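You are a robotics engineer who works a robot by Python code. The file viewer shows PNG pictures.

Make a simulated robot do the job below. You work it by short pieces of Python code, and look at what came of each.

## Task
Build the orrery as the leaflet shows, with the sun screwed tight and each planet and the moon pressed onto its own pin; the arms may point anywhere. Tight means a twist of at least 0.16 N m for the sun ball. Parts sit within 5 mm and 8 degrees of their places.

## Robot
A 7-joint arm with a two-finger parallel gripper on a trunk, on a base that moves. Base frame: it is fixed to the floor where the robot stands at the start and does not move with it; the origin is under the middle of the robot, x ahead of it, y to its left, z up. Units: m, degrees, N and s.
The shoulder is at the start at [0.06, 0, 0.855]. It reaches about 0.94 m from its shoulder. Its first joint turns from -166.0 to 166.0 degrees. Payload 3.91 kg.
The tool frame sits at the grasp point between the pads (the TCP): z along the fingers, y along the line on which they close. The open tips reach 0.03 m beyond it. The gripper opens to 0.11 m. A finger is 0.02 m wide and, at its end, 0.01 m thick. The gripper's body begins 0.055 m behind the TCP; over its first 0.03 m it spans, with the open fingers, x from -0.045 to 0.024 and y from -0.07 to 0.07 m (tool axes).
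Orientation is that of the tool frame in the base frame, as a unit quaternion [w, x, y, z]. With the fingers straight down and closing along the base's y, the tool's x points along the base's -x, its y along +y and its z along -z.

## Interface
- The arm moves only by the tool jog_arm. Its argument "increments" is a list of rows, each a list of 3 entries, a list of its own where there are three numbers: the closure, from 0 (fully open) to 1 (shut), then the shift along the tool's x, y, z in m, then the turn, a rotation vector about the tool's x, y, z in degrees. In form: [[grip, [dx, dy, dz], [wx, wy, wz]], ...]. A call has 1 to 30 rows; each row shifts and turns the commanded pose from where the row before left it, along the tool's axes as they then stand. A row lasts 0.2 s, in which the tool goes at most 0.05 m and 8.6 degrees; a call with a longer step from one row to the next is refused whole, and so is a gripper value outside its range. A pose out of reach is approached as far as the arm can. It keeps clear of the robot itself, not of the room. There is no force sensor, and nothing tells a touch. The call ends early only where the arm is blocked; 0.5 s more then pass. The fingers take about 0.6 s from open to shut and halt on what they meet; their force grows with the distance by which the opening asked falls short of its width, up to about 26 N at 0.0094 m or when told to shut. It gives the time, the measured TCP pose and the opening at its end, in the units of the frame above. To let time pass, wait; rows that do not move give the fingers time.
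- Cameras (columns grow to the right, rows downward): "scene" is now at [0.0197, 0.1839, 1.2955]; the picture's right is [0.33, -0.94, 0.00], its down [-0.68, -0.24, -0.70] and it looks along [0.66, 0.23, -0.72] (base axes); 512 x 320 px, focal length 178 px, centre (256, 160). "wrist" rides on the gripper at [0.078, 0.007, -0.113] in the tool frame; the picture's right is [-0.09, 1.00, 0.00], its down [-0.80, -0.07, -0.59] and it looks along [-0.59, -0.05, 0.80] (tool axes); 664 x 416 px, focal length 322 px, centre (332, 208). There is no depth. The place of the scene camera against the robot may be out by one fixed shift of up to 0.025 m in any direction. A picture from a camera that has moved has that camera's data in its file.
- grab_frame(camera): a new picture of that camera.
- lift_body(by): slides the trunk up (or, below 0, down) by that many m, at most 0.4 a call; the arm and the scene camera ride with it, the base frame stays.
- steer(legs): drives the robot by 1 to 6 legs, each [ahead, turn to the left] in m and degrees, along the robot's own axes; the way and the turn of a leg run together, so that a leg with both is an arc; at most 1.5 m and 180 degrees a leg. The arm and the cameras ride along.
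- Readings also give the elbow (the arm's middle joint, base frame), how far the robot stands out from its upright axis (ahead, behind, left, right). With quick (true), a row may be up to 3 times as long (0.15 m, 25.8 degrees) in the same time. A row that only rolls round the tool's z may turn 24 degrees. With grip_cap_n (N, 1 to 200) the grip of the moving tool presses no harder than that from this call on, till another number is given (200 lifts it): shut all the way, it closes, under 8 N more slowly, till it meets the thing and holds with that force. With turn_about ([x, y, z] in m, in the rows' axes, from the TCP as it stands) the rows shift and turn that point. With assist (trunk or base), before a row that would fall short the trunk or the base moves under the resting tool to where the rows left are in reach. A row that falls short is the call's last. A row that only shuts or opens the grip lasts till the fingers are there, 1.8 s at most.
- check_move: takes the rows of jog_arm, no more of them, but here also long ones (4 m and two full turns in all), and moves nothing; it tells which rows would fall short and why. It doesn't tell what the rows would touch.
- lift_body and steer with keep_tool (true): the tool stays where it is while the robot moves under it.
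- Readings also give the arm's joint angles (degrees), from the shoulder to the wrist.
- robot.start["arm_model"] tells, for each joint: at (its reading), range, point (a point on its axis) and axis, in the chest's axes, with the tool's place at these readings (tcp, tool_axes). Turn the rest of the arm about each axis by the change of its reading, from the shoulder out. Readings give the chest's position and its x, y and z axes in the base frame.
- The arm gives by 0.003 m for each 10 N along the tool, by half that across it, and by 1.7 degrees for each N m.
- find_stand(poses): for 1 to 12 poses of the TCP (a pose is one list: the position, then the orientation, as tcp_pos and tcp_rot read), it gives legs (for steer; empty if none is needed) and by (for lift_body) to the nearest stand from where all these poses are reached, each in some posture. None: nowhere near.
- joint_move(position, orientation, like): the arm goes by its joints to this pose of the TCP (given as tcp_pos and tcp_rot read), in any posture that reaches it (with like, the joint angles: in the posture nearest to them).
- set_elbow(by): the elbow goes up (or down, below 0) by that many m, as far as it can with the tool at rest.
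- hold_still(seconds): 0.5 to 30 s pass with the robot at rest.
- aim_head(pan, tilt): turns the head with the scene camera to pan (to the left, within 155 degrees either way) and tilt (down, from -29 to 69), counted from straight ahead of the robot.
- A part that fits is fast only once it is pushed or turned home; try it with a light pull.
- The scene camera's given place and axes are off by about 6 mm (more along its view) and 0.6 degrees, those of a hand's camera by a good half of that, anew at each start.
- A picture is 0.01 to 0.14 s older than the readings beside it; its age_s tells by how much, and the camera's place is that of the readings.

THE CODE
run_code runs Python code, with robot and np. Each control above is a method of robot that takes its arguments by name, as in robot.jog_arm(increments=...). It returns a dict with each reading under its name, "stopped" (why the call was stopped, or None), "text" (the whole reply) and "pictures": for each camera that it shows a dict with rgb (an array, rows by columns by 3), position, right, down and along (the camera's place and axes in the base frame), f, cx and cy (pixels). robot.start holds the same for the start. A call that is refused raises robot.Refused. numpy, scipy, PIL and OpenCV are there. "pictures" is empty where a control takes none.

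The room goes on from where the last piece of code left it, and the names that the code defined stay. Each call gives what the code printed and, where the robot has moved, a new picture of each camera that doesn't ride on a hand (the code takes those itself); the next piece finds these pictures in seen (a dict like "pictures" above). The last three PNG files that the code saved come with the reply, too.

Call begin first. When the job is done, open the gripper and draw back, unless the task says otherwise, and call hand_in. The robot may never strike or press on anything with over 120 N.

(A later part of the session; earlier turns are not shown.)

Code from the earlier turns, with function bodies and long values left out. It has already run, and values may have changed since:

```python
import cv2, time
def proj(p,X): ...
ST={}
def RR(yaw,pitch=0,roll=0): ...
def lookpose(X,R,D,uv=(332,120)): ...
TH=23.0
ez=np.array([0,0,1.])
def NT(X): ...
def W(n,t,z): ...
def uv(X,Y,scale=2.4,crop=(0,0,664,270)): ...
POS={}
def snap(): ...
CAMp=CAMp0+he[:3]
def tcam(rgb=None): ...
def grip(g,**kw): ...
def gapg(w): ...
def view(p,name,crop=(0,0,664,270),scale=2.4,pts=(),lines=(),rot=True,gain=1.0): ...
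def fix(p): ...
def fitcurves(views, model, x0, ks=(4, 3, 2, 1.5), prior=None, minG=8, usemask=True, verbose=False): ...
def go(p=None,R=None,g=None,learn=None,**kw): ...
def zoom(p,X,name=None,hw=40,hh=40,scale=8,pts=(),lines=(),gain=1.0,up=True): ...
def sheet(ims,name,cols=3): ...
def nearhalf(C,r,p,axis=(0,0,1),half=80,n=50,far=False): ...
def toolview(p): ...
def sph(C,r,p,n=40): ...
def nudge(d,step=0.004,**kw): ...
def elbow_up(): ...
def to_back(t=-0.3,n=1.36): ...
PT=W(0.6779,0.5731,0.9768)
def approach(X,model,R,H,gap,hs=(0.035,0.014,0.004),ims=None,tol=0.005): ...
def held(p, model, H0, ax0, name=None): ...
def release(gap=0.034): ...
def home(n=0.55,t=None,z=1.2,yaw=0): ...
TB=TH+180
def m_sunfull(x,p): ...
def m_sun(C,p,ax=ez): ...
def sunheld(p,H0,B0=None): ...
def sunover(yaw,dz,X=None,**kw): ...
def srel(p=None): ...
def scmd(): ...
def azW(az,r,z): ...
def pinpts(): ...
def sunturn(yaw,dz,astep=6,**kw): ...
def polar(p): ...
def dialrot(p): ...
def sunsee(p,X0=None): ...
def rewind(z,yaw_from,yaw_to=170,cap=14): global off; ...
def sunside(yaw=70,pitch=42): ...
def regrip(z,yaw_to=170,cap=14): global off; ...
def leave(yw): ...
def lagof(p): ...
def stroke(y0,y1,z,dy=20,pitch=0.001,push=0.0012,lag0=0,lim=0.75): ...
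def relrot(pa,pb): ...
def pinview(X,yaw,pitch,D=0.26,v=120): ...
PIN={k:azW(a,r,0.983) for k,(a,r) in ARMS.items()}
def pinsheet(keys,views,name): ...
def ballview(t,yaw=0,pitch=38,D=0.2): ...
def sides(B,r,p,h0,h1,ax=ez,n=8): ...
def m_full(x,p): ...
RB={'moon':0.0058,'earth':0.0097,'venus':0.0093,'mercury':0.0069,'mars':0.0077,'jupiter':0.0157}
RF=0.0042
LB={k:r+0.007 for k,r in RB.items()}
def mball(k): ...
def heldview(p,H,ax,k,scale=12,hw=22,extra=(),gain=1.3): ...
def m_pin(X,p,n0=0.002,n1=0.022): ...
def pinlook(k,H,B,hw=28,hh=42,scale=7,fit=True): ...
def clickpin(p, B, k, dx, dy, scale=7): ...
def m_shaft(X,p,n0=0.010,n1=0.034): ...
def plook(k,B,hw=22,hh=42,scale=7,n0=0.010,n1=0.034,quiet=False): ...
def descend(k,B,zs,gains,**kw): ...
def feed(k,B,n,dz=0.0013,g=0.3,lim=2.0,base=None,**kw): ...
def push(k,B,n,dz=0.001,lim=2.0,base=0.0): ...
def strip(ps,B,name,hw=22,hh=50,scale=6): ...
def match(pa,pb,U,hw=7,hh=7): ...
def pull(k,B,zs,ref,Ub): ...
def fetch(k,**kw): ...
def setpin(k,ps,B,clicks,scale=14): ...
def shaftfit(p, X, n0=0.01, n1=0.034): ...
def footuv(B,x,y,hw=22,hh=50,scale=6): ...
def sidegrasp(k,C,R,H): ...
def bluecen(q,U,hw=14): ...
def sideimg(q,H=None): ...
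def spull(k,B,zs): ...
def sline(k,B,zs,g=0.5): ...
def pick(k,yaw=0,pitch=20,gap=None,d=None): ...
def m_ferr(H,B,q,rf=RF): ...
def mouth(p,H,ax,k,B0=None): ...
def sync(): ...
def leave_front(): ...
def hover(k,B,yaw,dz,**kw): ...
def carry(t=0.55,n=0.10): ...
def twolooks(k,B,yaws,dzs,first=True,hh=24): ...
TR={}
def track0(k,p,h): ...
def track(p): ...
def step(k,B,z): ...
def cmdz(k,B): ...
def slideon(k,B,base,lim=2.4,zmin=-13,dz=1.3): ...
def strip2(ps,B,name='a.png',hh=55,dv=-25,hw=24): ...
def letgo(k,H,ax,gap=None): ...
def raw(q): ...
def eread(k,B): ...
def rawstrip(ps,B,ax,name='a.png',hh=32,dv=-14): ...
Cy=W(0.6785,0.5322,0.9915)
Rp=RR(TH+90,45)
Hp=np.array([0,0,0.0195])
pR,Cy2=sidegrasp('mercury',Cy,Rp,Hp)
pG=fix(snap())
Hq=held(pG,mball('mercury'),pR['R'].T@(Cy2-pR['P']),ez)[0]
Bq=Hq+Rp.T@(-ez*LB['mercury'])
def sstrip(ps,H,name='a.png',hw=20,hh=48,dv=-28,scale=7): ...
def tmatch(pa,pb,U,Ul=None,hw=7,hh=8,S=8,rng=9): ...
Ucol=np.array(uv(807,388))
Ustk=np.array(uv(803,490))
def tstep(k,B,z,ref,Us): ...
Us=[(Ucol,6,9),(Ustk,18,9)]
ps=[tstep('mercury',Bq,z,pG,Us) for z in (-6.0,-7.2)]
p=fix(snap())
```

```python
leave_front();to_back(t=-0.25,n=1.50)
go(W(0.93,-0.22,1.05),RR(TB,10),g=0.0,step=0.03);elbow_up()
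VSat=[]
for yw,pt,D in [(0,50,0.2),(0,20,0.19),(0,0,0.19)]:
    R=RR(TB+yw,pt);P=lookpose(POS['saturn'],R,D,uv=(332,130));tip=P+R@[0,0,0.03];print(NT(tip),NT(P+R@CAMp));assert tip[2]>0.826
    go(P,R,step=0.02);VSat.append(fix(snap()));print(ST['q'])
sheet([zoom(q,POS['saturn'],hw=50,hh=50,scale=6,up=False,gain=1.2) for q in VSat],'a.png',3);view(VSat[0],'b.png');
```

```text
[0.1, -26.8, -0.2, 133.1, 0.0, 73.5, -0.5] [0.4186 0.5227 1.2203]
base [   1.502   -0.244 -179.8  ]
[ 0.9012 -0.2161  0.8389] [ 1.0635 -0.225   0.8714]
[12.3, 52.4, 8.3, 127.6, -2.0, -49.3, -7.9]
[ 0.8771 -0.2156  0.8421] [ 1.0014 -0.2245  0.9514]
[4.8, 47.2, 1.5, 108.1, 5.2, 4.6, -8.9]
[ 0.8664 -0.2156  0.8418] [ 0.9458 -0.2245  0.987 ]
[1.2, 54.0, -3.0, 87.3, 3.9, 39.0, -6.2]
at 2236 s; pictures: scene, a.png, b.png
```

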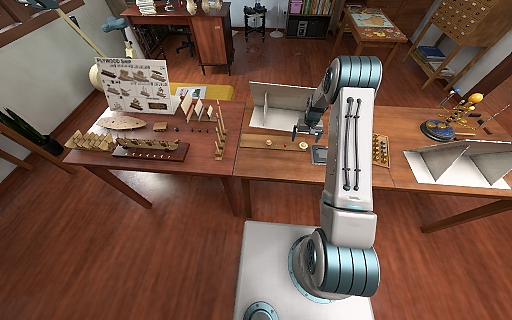

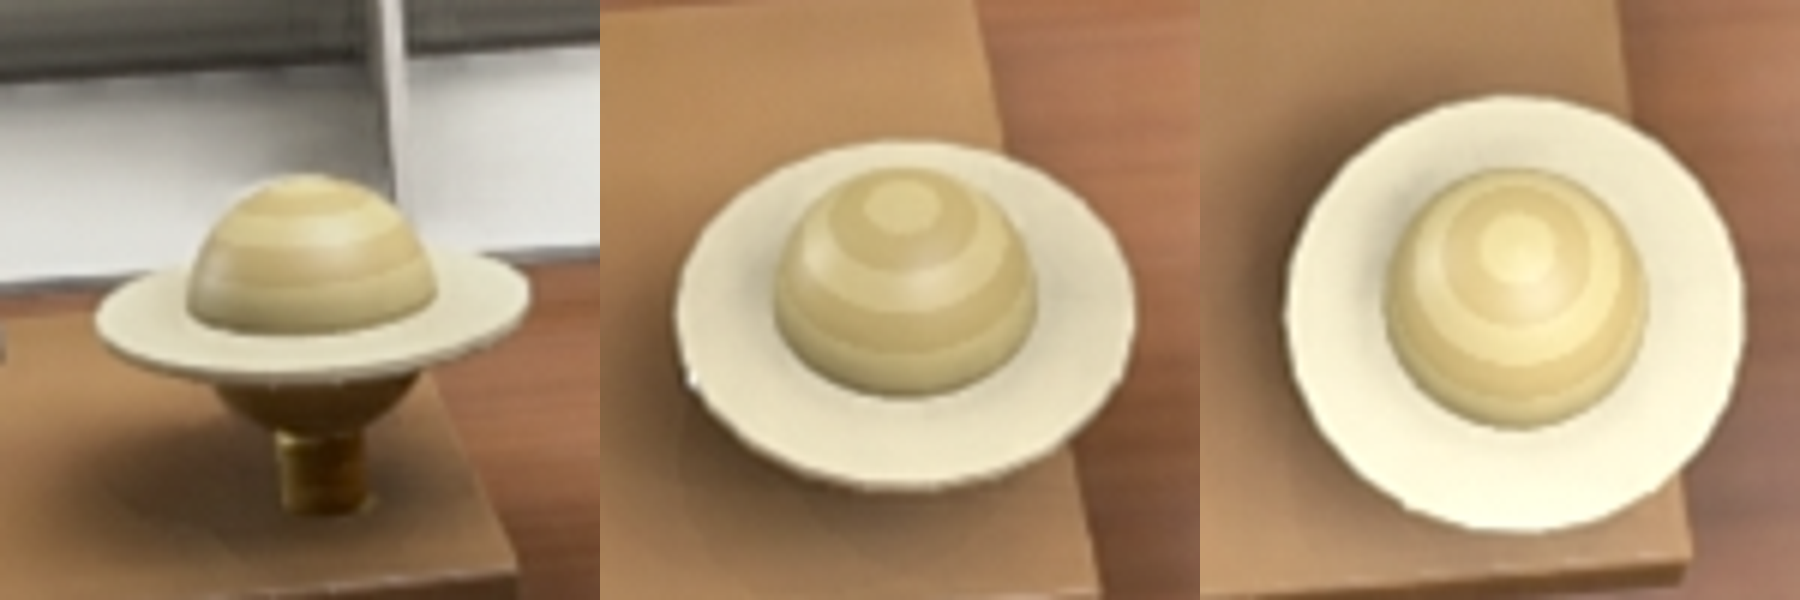

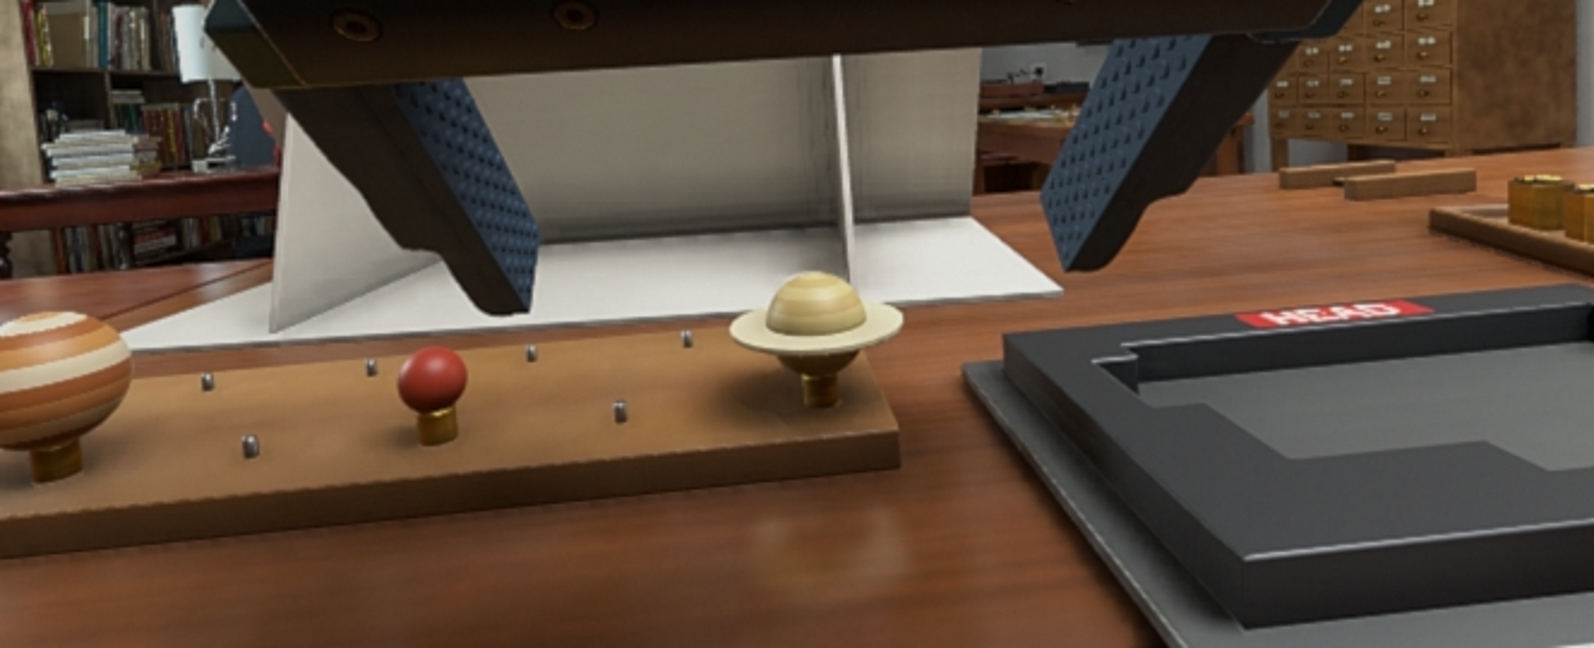

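```python
for yw,pt,D in [(80,20,0.19),(0,10,0.19),(-80,20,0.19)]:
    R=RR(TB+yw,pt);P=lookpose(POS['saturn'],R,D,uv=(332,130))
    go(P+ez*0.01,R,step=0.02,astep=7);go(P,R,step=0.005);VSat.append(fix(snap()));print(ST['q'])
def m_satfull(x,p):
    C=x[:3];out=[(nearhalf(C+ez*0.0006,x[3],p,far=True,half=90,n=40),0),(nearhalf(C-ez*0.0006,x[3],p,half=88,n=40),0)]
    if p['along'][2]>-0.2: 
        out=[out[1],(nearhalf(C-ez*x[4],RF-0.0002,p,half=65,n=14),0)]
    return out
x=fitcurves(VSat,m_satfull,np.r_[POS['saturn'][:2],0.810,0.022,0.0197],ks=(8,5,3,2,1.5),minG=5);print(NT(x[:3]),x[3:]);SAT=x
for q in VSat[1:]:
    y=fitcurves([q],lambda y,q:m_satfull(np.r_[y,x[3:]],q),x[:3],ks=(3,2,1.5),minG=5);print((NT(y-x[:3])*1000).round(1))
sheet([zoom(q,x[:3],hw=50,hh=50,scale=5,up=False,gain=1.2,lines=[(c,(0,255,0)) for c,_ in m_satfull(x,q)]) for q in VSat],'a.png',3)
```

```text
[33.7, 60.0, 33.2, 89.6, -13.4, 37.7, -84.0]
[1.1, 49.5, -3.2, 98.9, 8.7, 21.7, -10.9]
[-34.2, 63.6, -43.9, 91.9, 31.6, 37.4, 64.6]
[ 0.8724 -0.2143  0.8111] [0.0215 0.0206]
[ 0.  -1.2  0.3]
[ 0.3  0.1 -0.1]
[-0.1 -0.3 -0.8]
[-0.5 -0.7 -0.3]
[-0.3  0.3  0. ]
at 2247 s; pictures: scene, a.png
```

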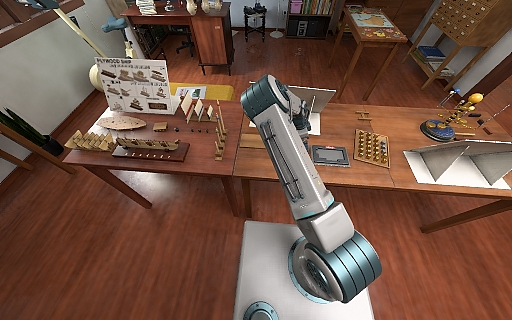

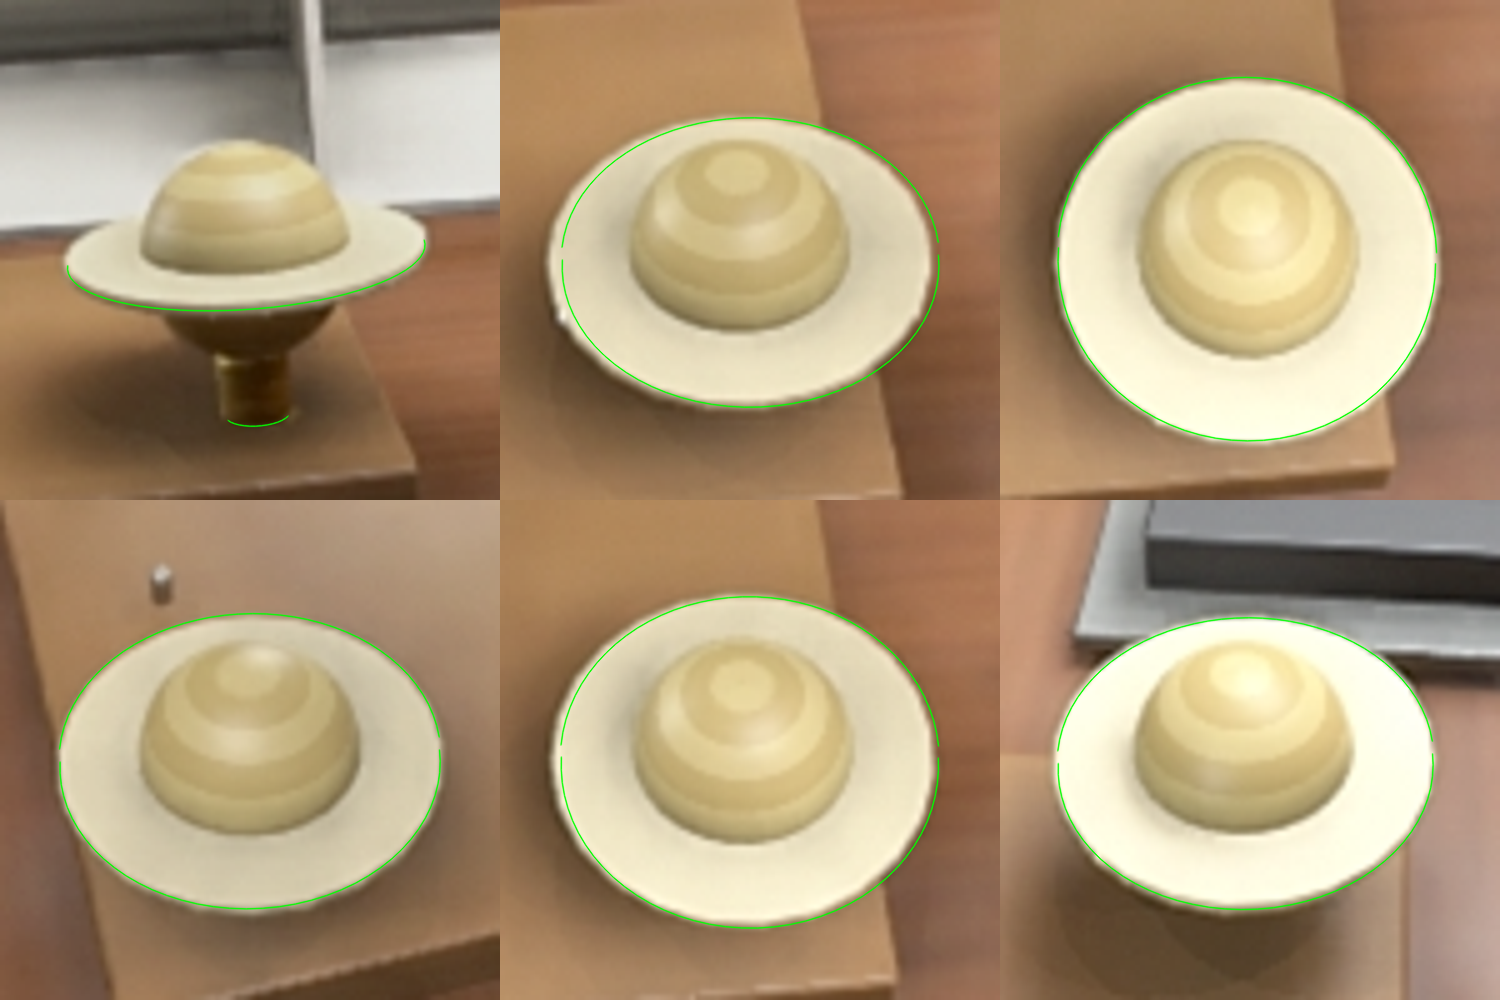

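```python
RING=0.0215;LB['saturn']=0.0200;RB['saturn']=0.0127;POS['saturn']=W(0.8723,-0.2146,0.8108)
def m_ring(C,p,ax=ez):
    ax=np.array(ax,float)
    return [(nearhalf(C+ax*0.0006,RING,p,ax,far=True,half=90,n=40),0),(nearhalf(C-ax*0.0006,RING,p,ax,half=88,n=40),0)]
sync();go(ST['cp']+ez*0.05,step=0.02);go(POS['saturn']+ez*0.15,RR(TB,0),g=gapg(0.058));elbow_up()
R=RR(TB+85,10);H=np.array([0,0,0.015]);X=POS['saturn']
go(X-R@H+ez*0.1,R,step=0.02);elbow_up();print(ST['q'])
ims=[];p,Xs=approach(X,m_ring,R,H,0.058,hs=(0.04,0.02,0.011,0.005,0.002),ims=ims)
pS1=p;Hs0=p['R'].T@(Xs-p['P']);axs=p['R'].T@ez
def ringheld(p,H0,ax0,tilt=True):
    q=toolview(p);a=np.array([0,1.,0]);b=np.cross(a,ax0)
    fa=lambda x:(lambda v:v/np.linalg.norm(v))(ax0+(a*x[3]+b*x[4])/0.02)
    x=fitcurves([q],lambda x,q:m_ring(x[:3],q,fa(x)),np.r_[H0,0,0],ks=(4,3,2,1.2),minG=5,prior=[0.01,0.01,0.01]+([0.004]*2 if tilt else [1e-6]*2))
    print('ring',(x[:3]*1000).round(1),'tilt y,x deg',np.degrees(x[3:]/0.02).round(1))
    return x[:3],fa(x),zoom(q,proj(q,x[:3]),hw=55,hh=50,scale=5,up=False,gain=1.3,lines=[(c,(0,255,0)) for c,_ in m_ring(x[:3],q,fa(x))])
print(Hs0*1000,NT(Xs));r0=ringheld(p,Hs0,axs)
grip(1.0,grip_cap_n=15);print('gap',ST['gap']);p=fix(snap());r1=ringheld(p,Hs0,axs)
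sheet([r0[2],r1[2]],'a.png',2);view(p,'b.png');
```

```text
[15.7, 48.1, 13.1, 90.2, 0.2, 43.1, -91.8]
grasp error (n,t,z mm) [-0.   0.2 -0.7]
[ 0.3293 -0.0587 15.6531] [ 0.8726 -0.2144  0.8108]
ring [ 0.4 -0.  15.4] tilt y,x deg [0.1 0.6]
gap 0.0415
ring [-0.4 -0.1 15.2] tilt y,x deg [ 0.8 -0. ]
at 2261 s; pictures: scene, a.png, b.png
```

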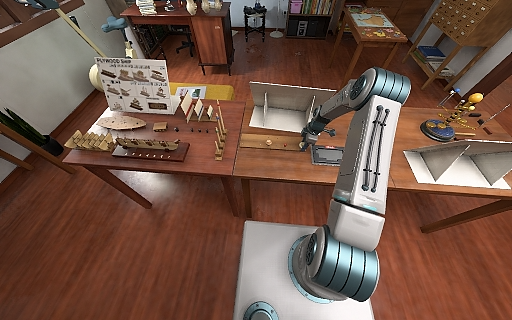

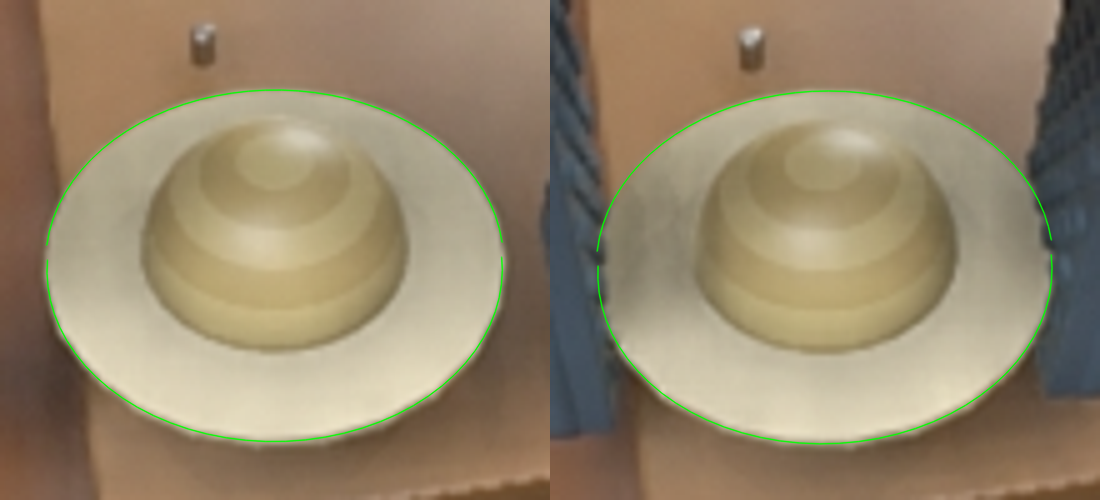

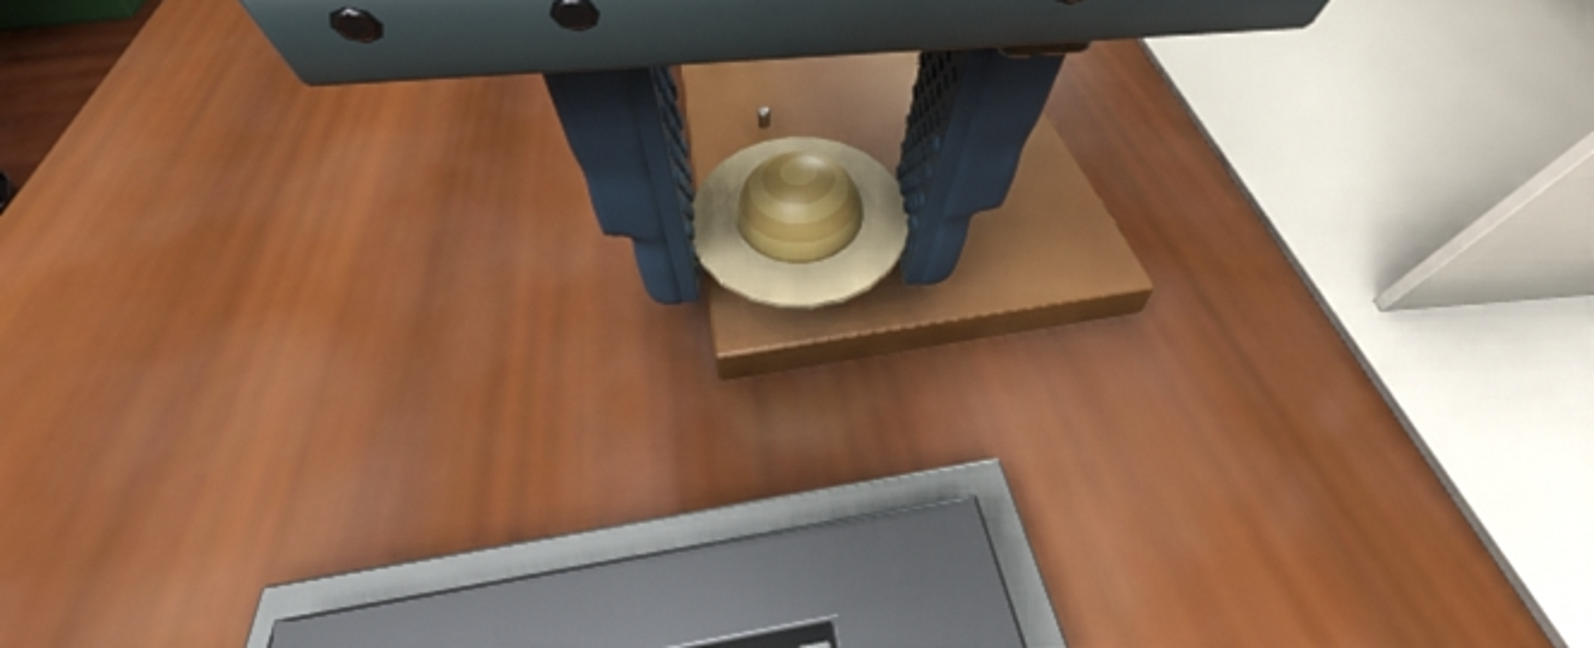

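```python
grip(1.0,grip_cap_n=22);print(ST['gap'])
nudge(ez*0.012,step=0.004);nudge(ez*0.03,step=0.01)
p=fix(snap());r2=ringheld(p,Hs0,axs)
carry(t=0.72,n=0.15);home(n=0.52,t=0.72,z=1.18)
p=fix(snap());r3=ringheld(p,Hs0,axs)
sheet([r2[2],r3[2]],'a.png',2)
```

```text
0.0411
ring [-0.8 -0.1 16. ] tilt y,x deg [ 0.9 -0.5]
base [ 0.149  0.736 -0.3  ]
0.0411 [-7.2, -21.7, -5.0, 129.8, -2.1, 72.0, 3.7]
[-0.3, -8.5, -2.1, 126.0, -0.5, 62.6, -1.7] [0.5197 0.7213 1.1797]
ring [ 0.5 -0.3 13.1] tilt y,x deg [1.  1.8]
at 2314 s; pictures: scene, a.png
```

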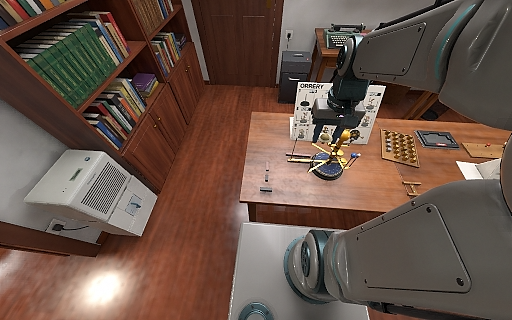

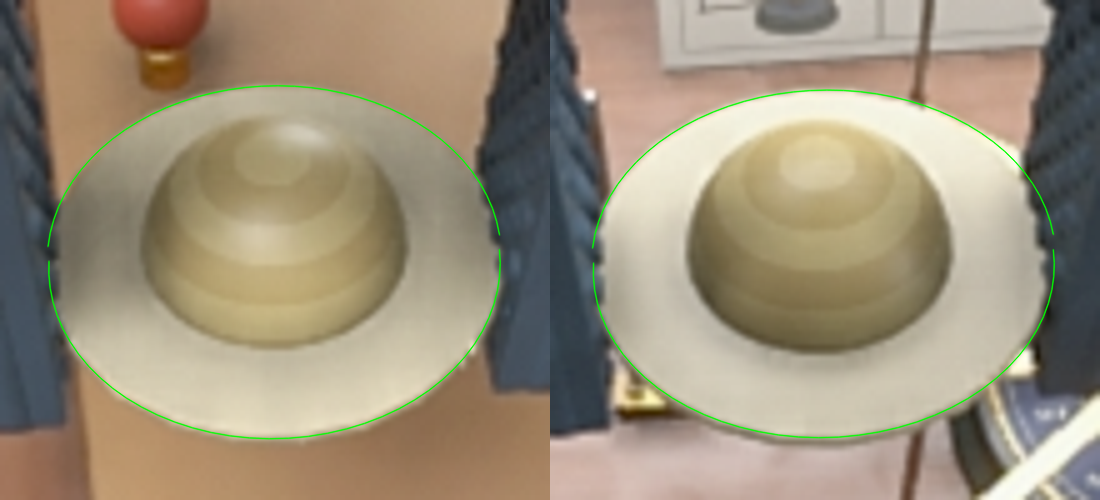

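```python
def bandfit(p,H,ax0,r,lats):
    q=toolview(p);v=H-CAMp;v/=np.linalg.norm(v);a=np.array([0,1.,0]);a=a-v*(a@v);b=np.cross(a,v);b0=np.cross([0,1.,0],ax0)
    fa=lambda x:(lambda w:w/np.linalg.norm(w))(ax0+(np.array([0,1.,0])*x[2]+b0*x[3])/0.02)
    def m(x,q):
        C=H+a*x[0]+b*x[1];ax=fa(x);S=sph(C,r,q,n=80);S=S[(S-C)@ax>0.0015]
        U=proj(q,S);S=S[np.argsort(np.arctan2(U[:,1]-proj(q,C)[1],U[:,0]-proj(q,C)[0])%(2*np.pi))]
        out=[(S,0)]
        for la,hf in lats: out.append((nearhalf(C+ax*r*np.sin(np.radians(la)),r*np.cos(np.radians(la)),q,ax,half=hf,n=40),0))
        return out
    x=fitcurves([q],m,[0,0,0,0],ks=(2.5,1.8,1.2),minG=2.5,usemask=False)
    C=H+a*x[0]+b*x[1];print('centre',(C*1000).round(1),'tilt y,x',np.degrees(x[2:]/0.02).round(1))
    return C,fa(x),zoom(q,proj(q,H),hw=36,hh=36,scale=8,up=False,gain=1.2,lines=[(c,(0,255,0)) for c,_ in m(x,q)])
lat=[(75,178),(53,130),(32,85)]
b0=bandfit(pS1,Hs0,axs,0.0126,lat);b1=bandfit(p,np.array([-0.0005,-0.0001,0.0155]),axs,0.0126,lat)
sheet([b0[2],b1[2]],'c.png',2)
Hsat=np.array([-0.0004,-0.0001,0.0153]);Bs=Hsat-axs*LB['saturn'];PITCH=10
PIN['saturn'][2]=0.9857
pp=twolooks('saturn',Bs,(-80,0),(0.02,0.02))
```

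```text
Traceback (most recent call last):
  File "code181", line 14, in <module>
    b0=bandfit(pS1,Hs0,axs,0.0126,lat);b1=bandfit(p,np.array([-0.0005,-0.0001,0.0155]),axs,0.0126,lat)
  File "code181", line 10, in bandfit
    x=fitcurves([q],m,[0,0,0,0],ks=(2.5,1.8,1.2),minG=2.5,usemask=False)
  File "code29", line 54, in fitcurves
    sol=least_squares(res,x,loss='cauchy',f_scale=max(0.3,k/4),x_scale=0.001,diff_step=None)
  File "code29", line 51, in res
    out.append((((proj(p,cache[id(p)][ci][0])-E)*Nn).sum(1)*w)[ok])
                  ~~~~~~~~~~~~~~~~~~~~~~~~~~~^~
ValueError: operands could not be broadcast together with shapes (38,2) (39,2)
at 2314 s; pictures: none, as the robot has not moved
```

```python
def bandfit(p,H,ax0,r,lats,half=80):
    q=toolview(p);v=H-CAMp;v/=np.linalg.norm(v);a=np.array([0,1.,0]);a=a-v*(a@v);b=np.cross(a,v);b0=np.cross([0,1.,0],ax0)
    fa=lambda x:(lambda w:w/np.linalg.norm(w))(ax0+(np.array([0,1.,0])*x[2]+b0*x[3])/0.02)
    up=ax0-v*(ax0@v);up/=np.linalg.norm(up);sd=np.cross(v,up);th=np.radians(np.linspace(-half,half,50));D=np.linalg.norm(H-CAMp)
    def m(x,q):
        C=H+a*x[0]+b*x[1];ax=fa(x)
        out=[(C-v*r*r/D+r*np.sqrt(1-(r/D)**2)*(np.outer(np.cos(th),up)+np.outer(np.sin(th),sd)),0)]
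        for la,hf in lats: out.append((nearhalf(C+ax*r*np.sin(np.radians(la)),r*np.cos(np.radians(la)),q,ax,half=hf,n=40),0))
        return out
    x=fitcurves([q],m,[0,0,0,0],ks=(2.5,1.8,1.2),minG=2.5,usemask=False)
    C=H+a*x[0]+b*x[1];print('centre',(C*1000).round(1),'tilt y,x',np.degrees(x[2:]/0.02).round(1))
    return C,fa(x),zoom(q,proj(q,H),hw=36,hh=36,scale=8,up=False,gain=1.2,lines=[(c,(0,255,0)) for c,_ in m(x,q)])
b0=bandfit(pS1,Hs0,axs,0.0126,lat);b1=bandfit(p,np.array([-0.0005,-0.0001,0.0155]),axs,0.0126,lat)
sheet([b0[2],b1[2]],'c.png',2)
Hsat=np.array([-0.0004,-0.0001,0.0153]);Bs=Hsat-axs*LB['saturn'];PITCH=10
PIN['saturn'][2]=0.9857
pp=twolooks('saturn',Bs,(-80,0),(0.02,0.02))
```

```text
centre [ 0.6 -0.1 15.8] tilt y,x [2.6 8.2]
centre [-0.2 -0.1 15.7] tilt y,x [1.1 0.2]
-80 mouth-pin [-1.5 -0.2 21.5] [-8.3, 23.9, -0.4, 110.8, -13.8, 45.9, 97.2]
0 mouth-pin [ 0.3 -0.6 20.2] [14.0, 21.2, 20.6, 117.4, -14.7, 33.5, 16.4]
at 2324 s; pictures: scene, c.png, a.png, b.png
```

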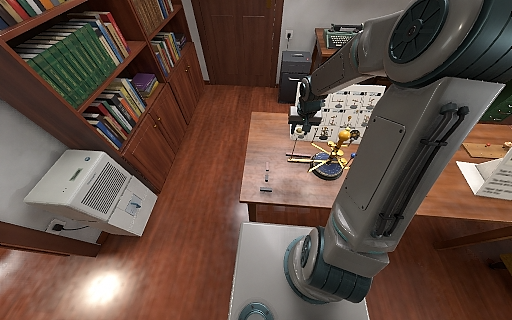

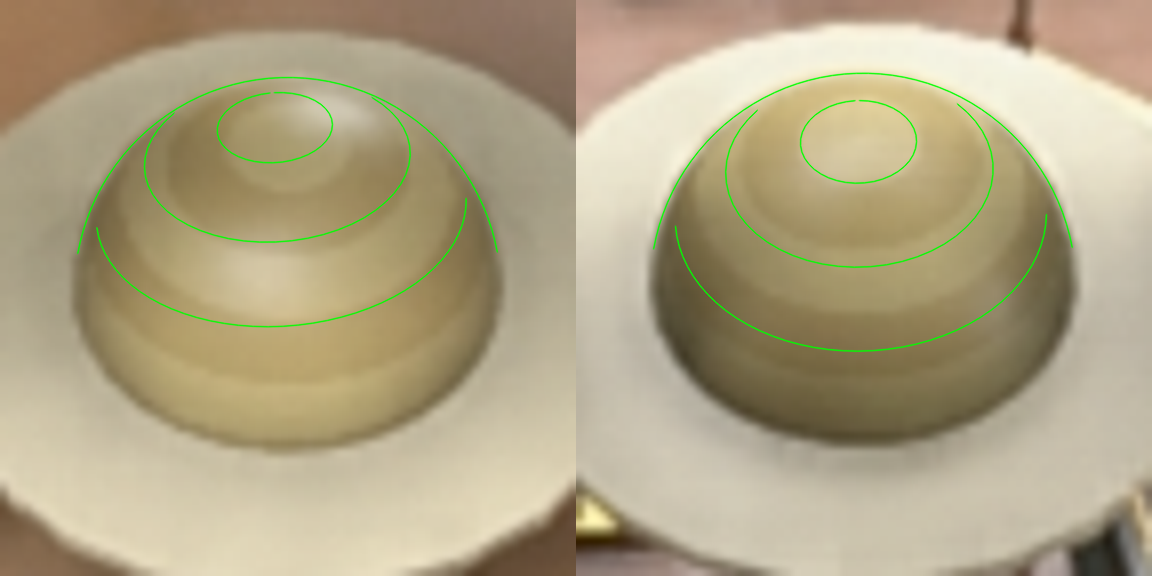

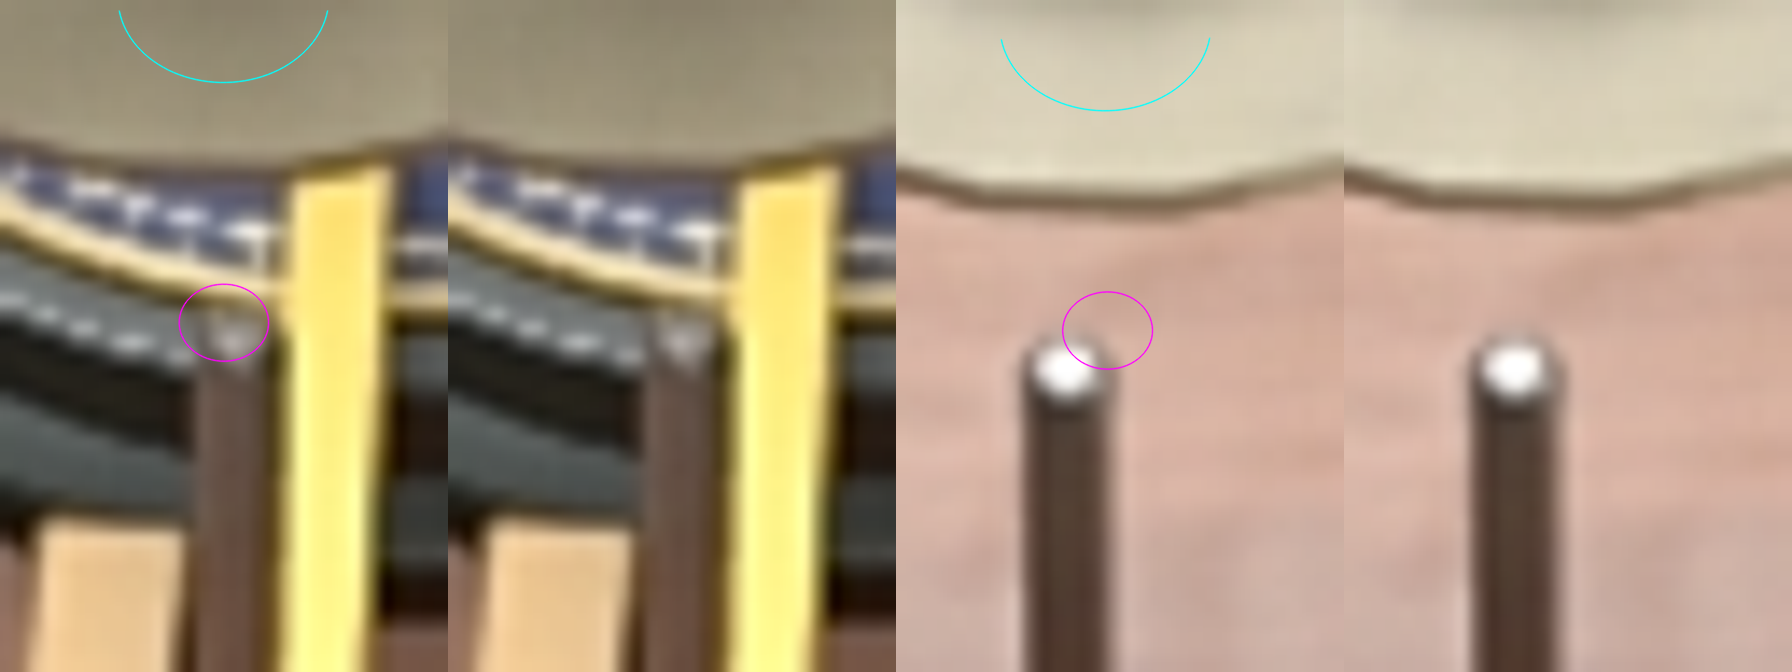

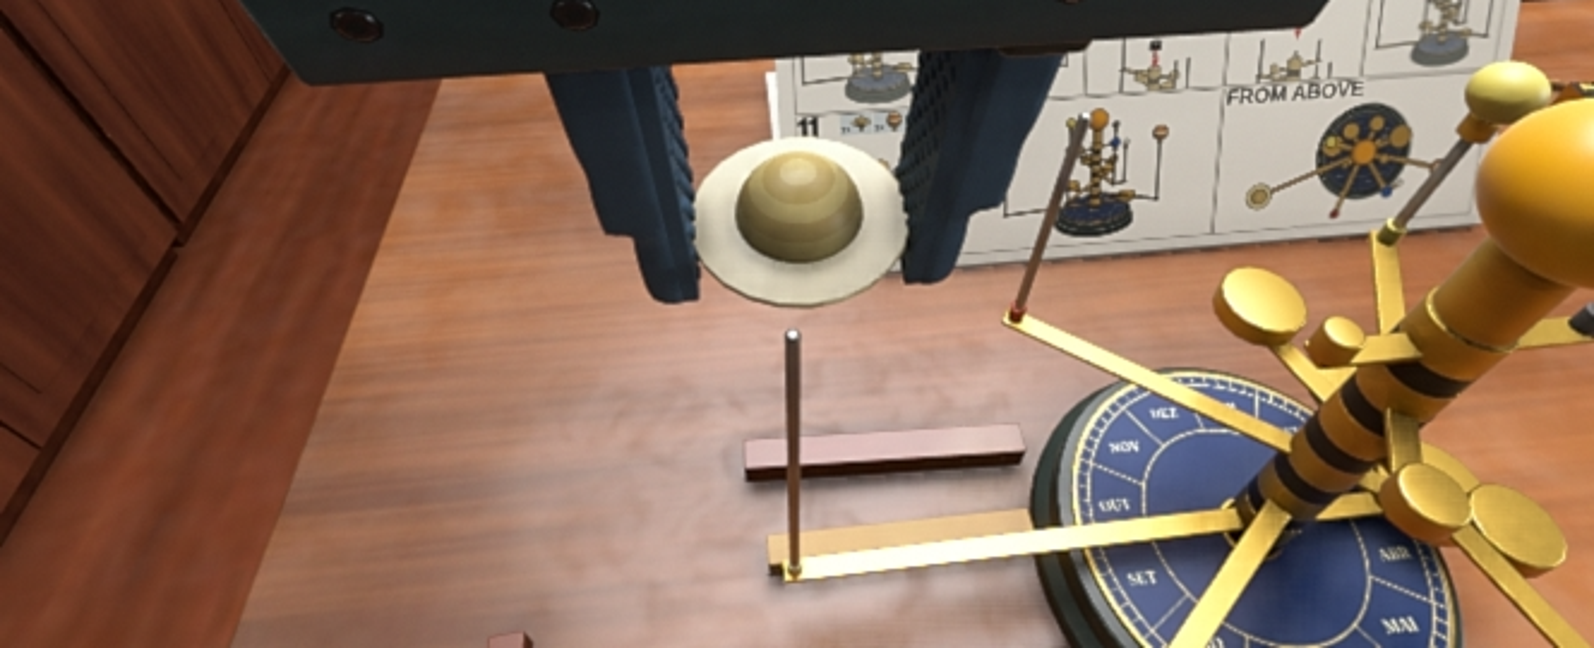

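```python
setpin('saturn',pp,Bs,[(11,10.5),(-41.5,39.5)])
Bs=Bs+np.array([0.00025,-0.00045,0])
p,e,ims=descend('saturn',Bs,(0.017,0.013,0.009,0.006,0.0035),(0.8,0.5,0.5,0.4,0.4),n0=0.02,n1=0.05,hh=48,scale=6)
sheet(ims,'a.png',5)
```

```text
each [array([0.6766, 0.7571, 0.9857]), array([0.6773, 0.7581, 0.9857])] tri [0.6765 0.7581 0.9871] [array([-0.1, -0.1]), array([-0.1,  0.1])] old [0.6787 0.7569 0.9857]
new [0.6767 0.7579 0.9861]
tool xy [-5.4 -2.7] z 19.8 cmd z 19.6 give 0.2 shaft off 0.6 gap 0.0411
tool xy [-3.3  0. ] z 17.4 cmd z 16.8 give 0.6 shaft off 1.0 gap 0.0411
tool xy [-2.6  0.1] z 13.2 cmd z 12.4 give 0.8 shaft off 0.8 gap 0.0411
tool xy [-2.2 -0.6] z 8.0 cmd z 8.2 give -0.2 shaft off 1.1 gap 0.0411
tool xy [-1.7  0.6] z 6.5 cmd z 6.2 give 0.3 shaft off 0.2 gap 0.0411
tool xy [ 0.4 -1.8] z 3.7 cmd z 3.2 give 0.5 shaft off 0.8 gap 0.0411
at 2328 s; pictures: scene, a.png
```

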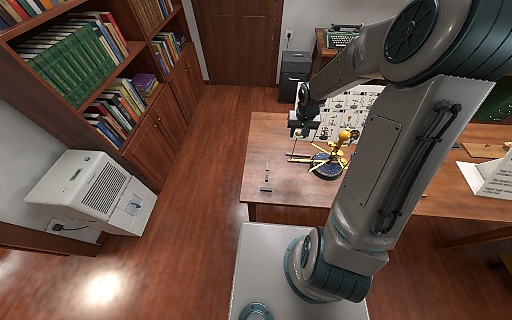

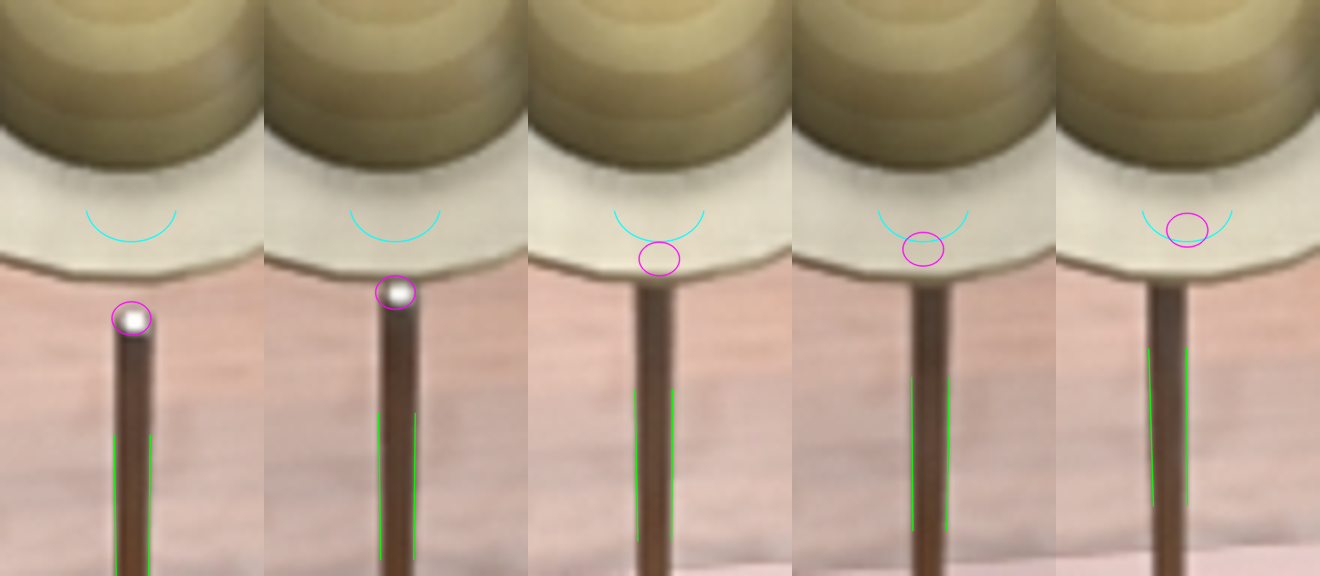

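```python
def hz(p,e):
    y=p['R'][:,1];x=np.cross(y,-ez);return np.array([e@x,e@y])*1000
def trim(k,B,z,tol=0.8,n=4,**kw):
    p,e,im=plook(k,B,**kw)
    for i in range(n):
        if np.linalg.norm(e[:2])<tol/1000 and abs(e[2]-z)<0.001: break
        nudge([-0.55*e[0],-0.55*e[1],0.7*(z-e[2])],step=0.001);p,e,im=plook(k,B,**kw)
    print('left',hz(p,e).round(1));return p,e,im
p,e,im=trim('saturn',Bs,0.0022,n0=0.02,n1=0.05,hh=48,scale=6)
TR['hw']=7;TR['hh']=6
TR['p']=p;TR['U']=proj(p,PIN['saturn']-ez*0.156);TR['last']=(p,TR['U'].copy())
zoom(p,TR['U'],'b.png',hw=15,hh=15,scale=10,up=False,pts=[PIN['saturn']-ez*0.156])
z=cmdz('saturn',Bs);ps=[p]
for dz in (1.6,1.4,1.3,1.3):
    z-=dz;q,r=step('saturn',Bs,z);ps.append(q)
def longstrip(ps,B,name='a.png',hw=20,hh=80,dv=-60,scale=5):
    U=proj(tcam(),B)+[0,dv];ps=ps[-9:];sheet([zoom(q,U,hw=hw,hh=hh,scale=scale,up=False,gain=1.2) for q in ps],name,len(ps))
longstrip(ps,Bs)
```

```text
tool xy [ 0.4 -1.8] z 3.7 cmd z 3.2 give 0.5 shaft off 0.8 gap 0.0411
tool xy [-0.4 -0.4] z 2.9 cmd z 2.2 give 0.7 shaft off 0.7 gap 0.0411
left [ 0.1 -0.4]
nt [-0.1  0.6] z 0.3 cmd 0.6 give -0.3 collar [329.41  43.4 ] 0.97 0.0411
nt [0.4 0.8] z -0.6 cmd -0.8 give 0.3 collar [329.28  44.53] 0.97 0.0411
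nt [1.6 1.2] z -1.9 cmd -2.1 give 0.2 collar [328.91  45.28] 0.97 0.0411
nt [2.5 1.7] z -4.3 cmd -3.4 give -0.9 collar [328.66  45.4 ] 0.97 0.0411
at 2332 s; pictures: scene, b.png, a.png
```

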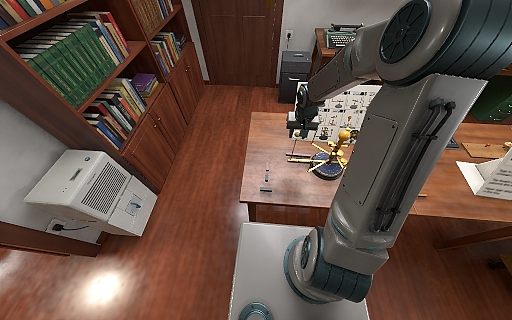

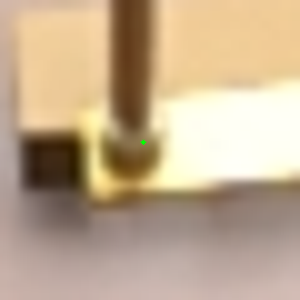

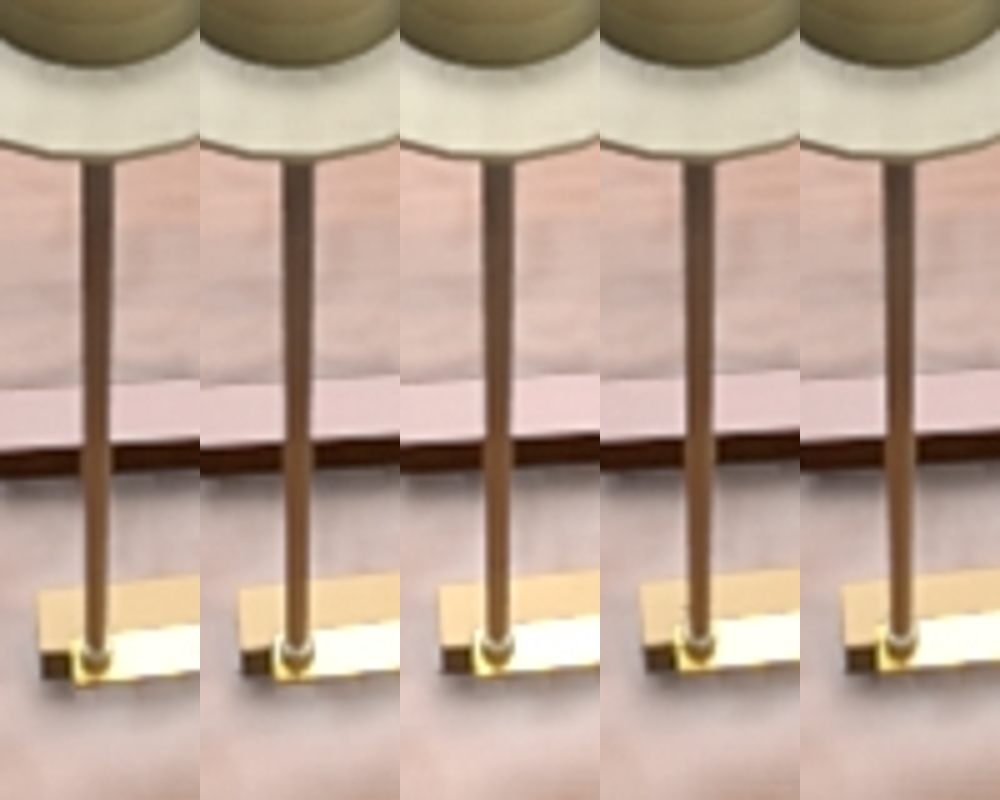

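```python
pS2=ps[0]
def lean(p,ref):
    U1=proj(ref,np.r_[PT[:2],0.93]);U0=proj(ref,np.r_[PT[:2],0.835])
    try: return [(tmatch(ref,p,U,hw=14,hh=10,S=6,rng=16)[0]-proj(p,X)).round(1).tolist() for U,X in ((U1,np.r_[PT[:2],0.93]),(U0,np.r_[PT[:2],0.835]))]
    except Exception as ex: return str(ex)
ps=[ps[-1]]
for i in range(7):
    z-=1.3;q,r=step('saturn',Bs,z);ps.append(q);print('   post vs expected',lean(q,pS2))
    if r-z>2.2: break
longstrip(ps,Bs);view(q,'b.png');
```

```text
nt [0.2 1.3] z -5.5 cmd -4.7 give -0.7 collar [328.78  46.65] 0.96 0.0411
   post vs expected [[0.1, -0.3], [0.2, -0.6]]
nt [0.4 1.4] z -6.0 cmd -6.0 give 0.1 collar [329.28  47.28] 0.94 0.0411
   post vs expected [[0.2, 0.2], [0.3, -0.0]]
nt [0.3 1.2] z -6.0 cmd -7.3 give 1.4 collar [329.28  47.4 ] 0.96 0.0411
   post vs expected [[-0.2, 0.4], [-0.1, -0.1]]
nt [-0.5  0.8] z -6.1 cmd -8.6 give 2.5 collar [329.28  47.9 ] 0.95 0.0411
   post vs expected [[-1.3, 1.1], [-0.8, 0.6]]
at 2335 s; pictures: scene, a.png, b.png
```

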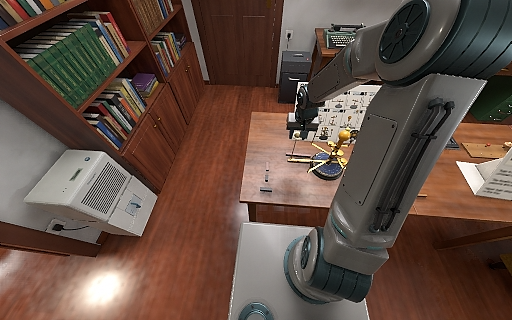

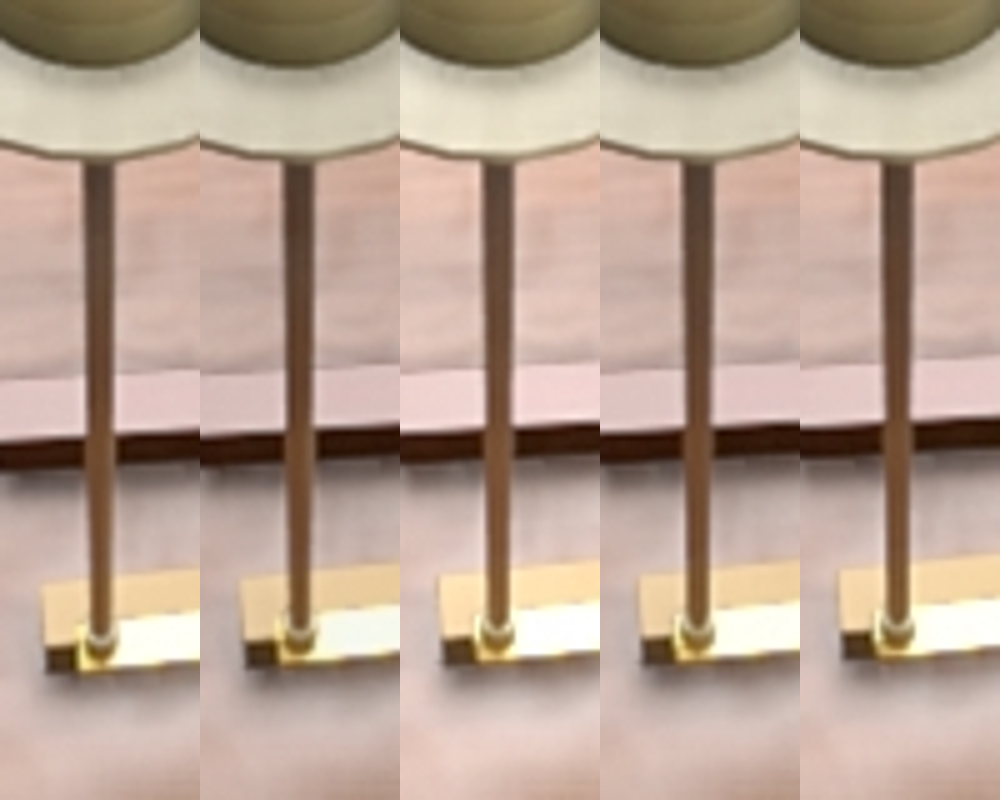

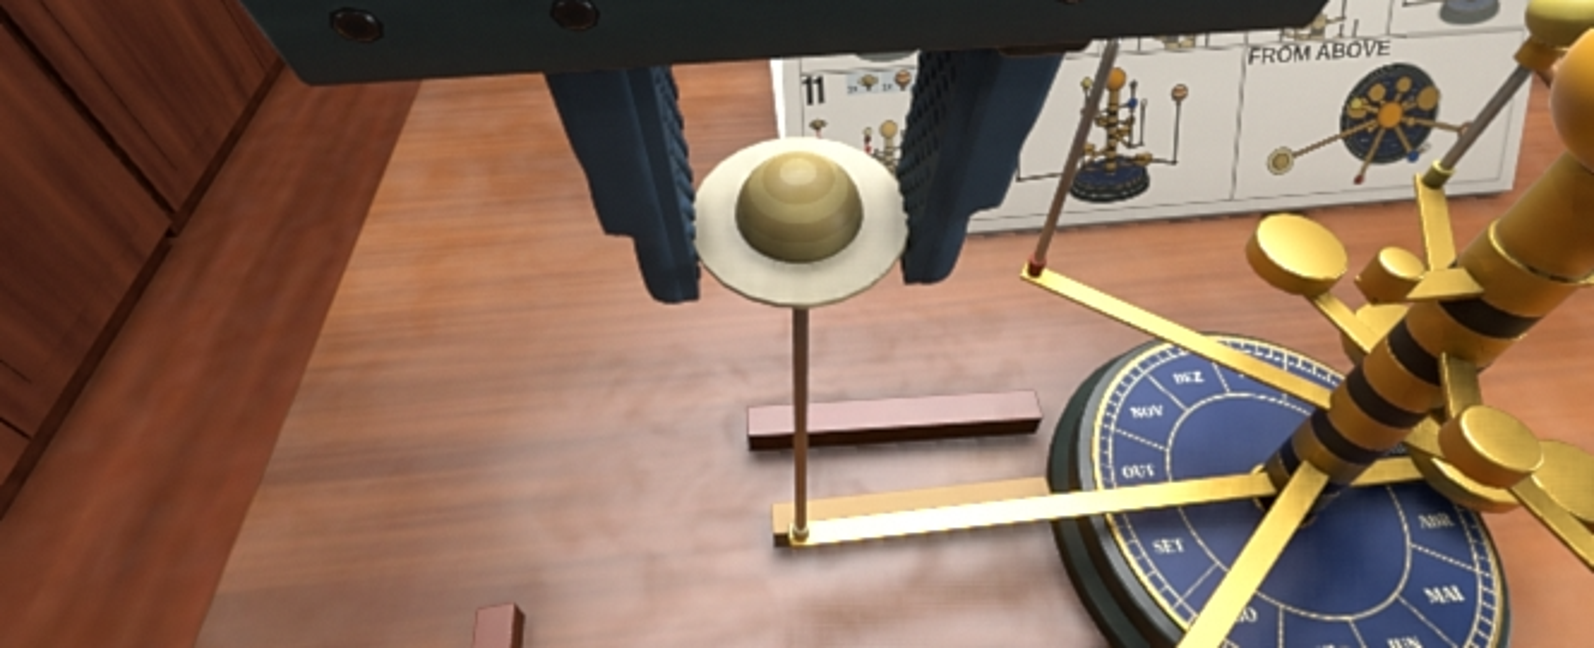

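```python
ps=[ps[-1]]
for i in range(2):
    z-=1.2;q,r=step('saturn',Bs,z);ps.append(q);print('   post vs expected',lean(q,pS2),(tmatch(pS2,q,proj(tcam(),Hsat),hw=24,hh=22,S=4,rng=5)[0]-proj(tcam(),Hsat)))
longstrip(ps,Bs)
```

```text
nt [-0.2  1.9] z -8.9 cmd -9.8 give 0.9 collar [327.41  48.03] 0.97 0.0411
   post vs expected [[0.1, 0.2], [-0.0, -0.4]] [0. 0.]
nt [-0.2  1.6] z -8.8 cmd -11.0 give 2.2 collar [327.41  48.03] 0.98 0.0411
   post vs expected [[-0.1, 0.4], [-0.4, -0.0]] [0. 0.]
at 2336 s; pictures: scene, a.png
```

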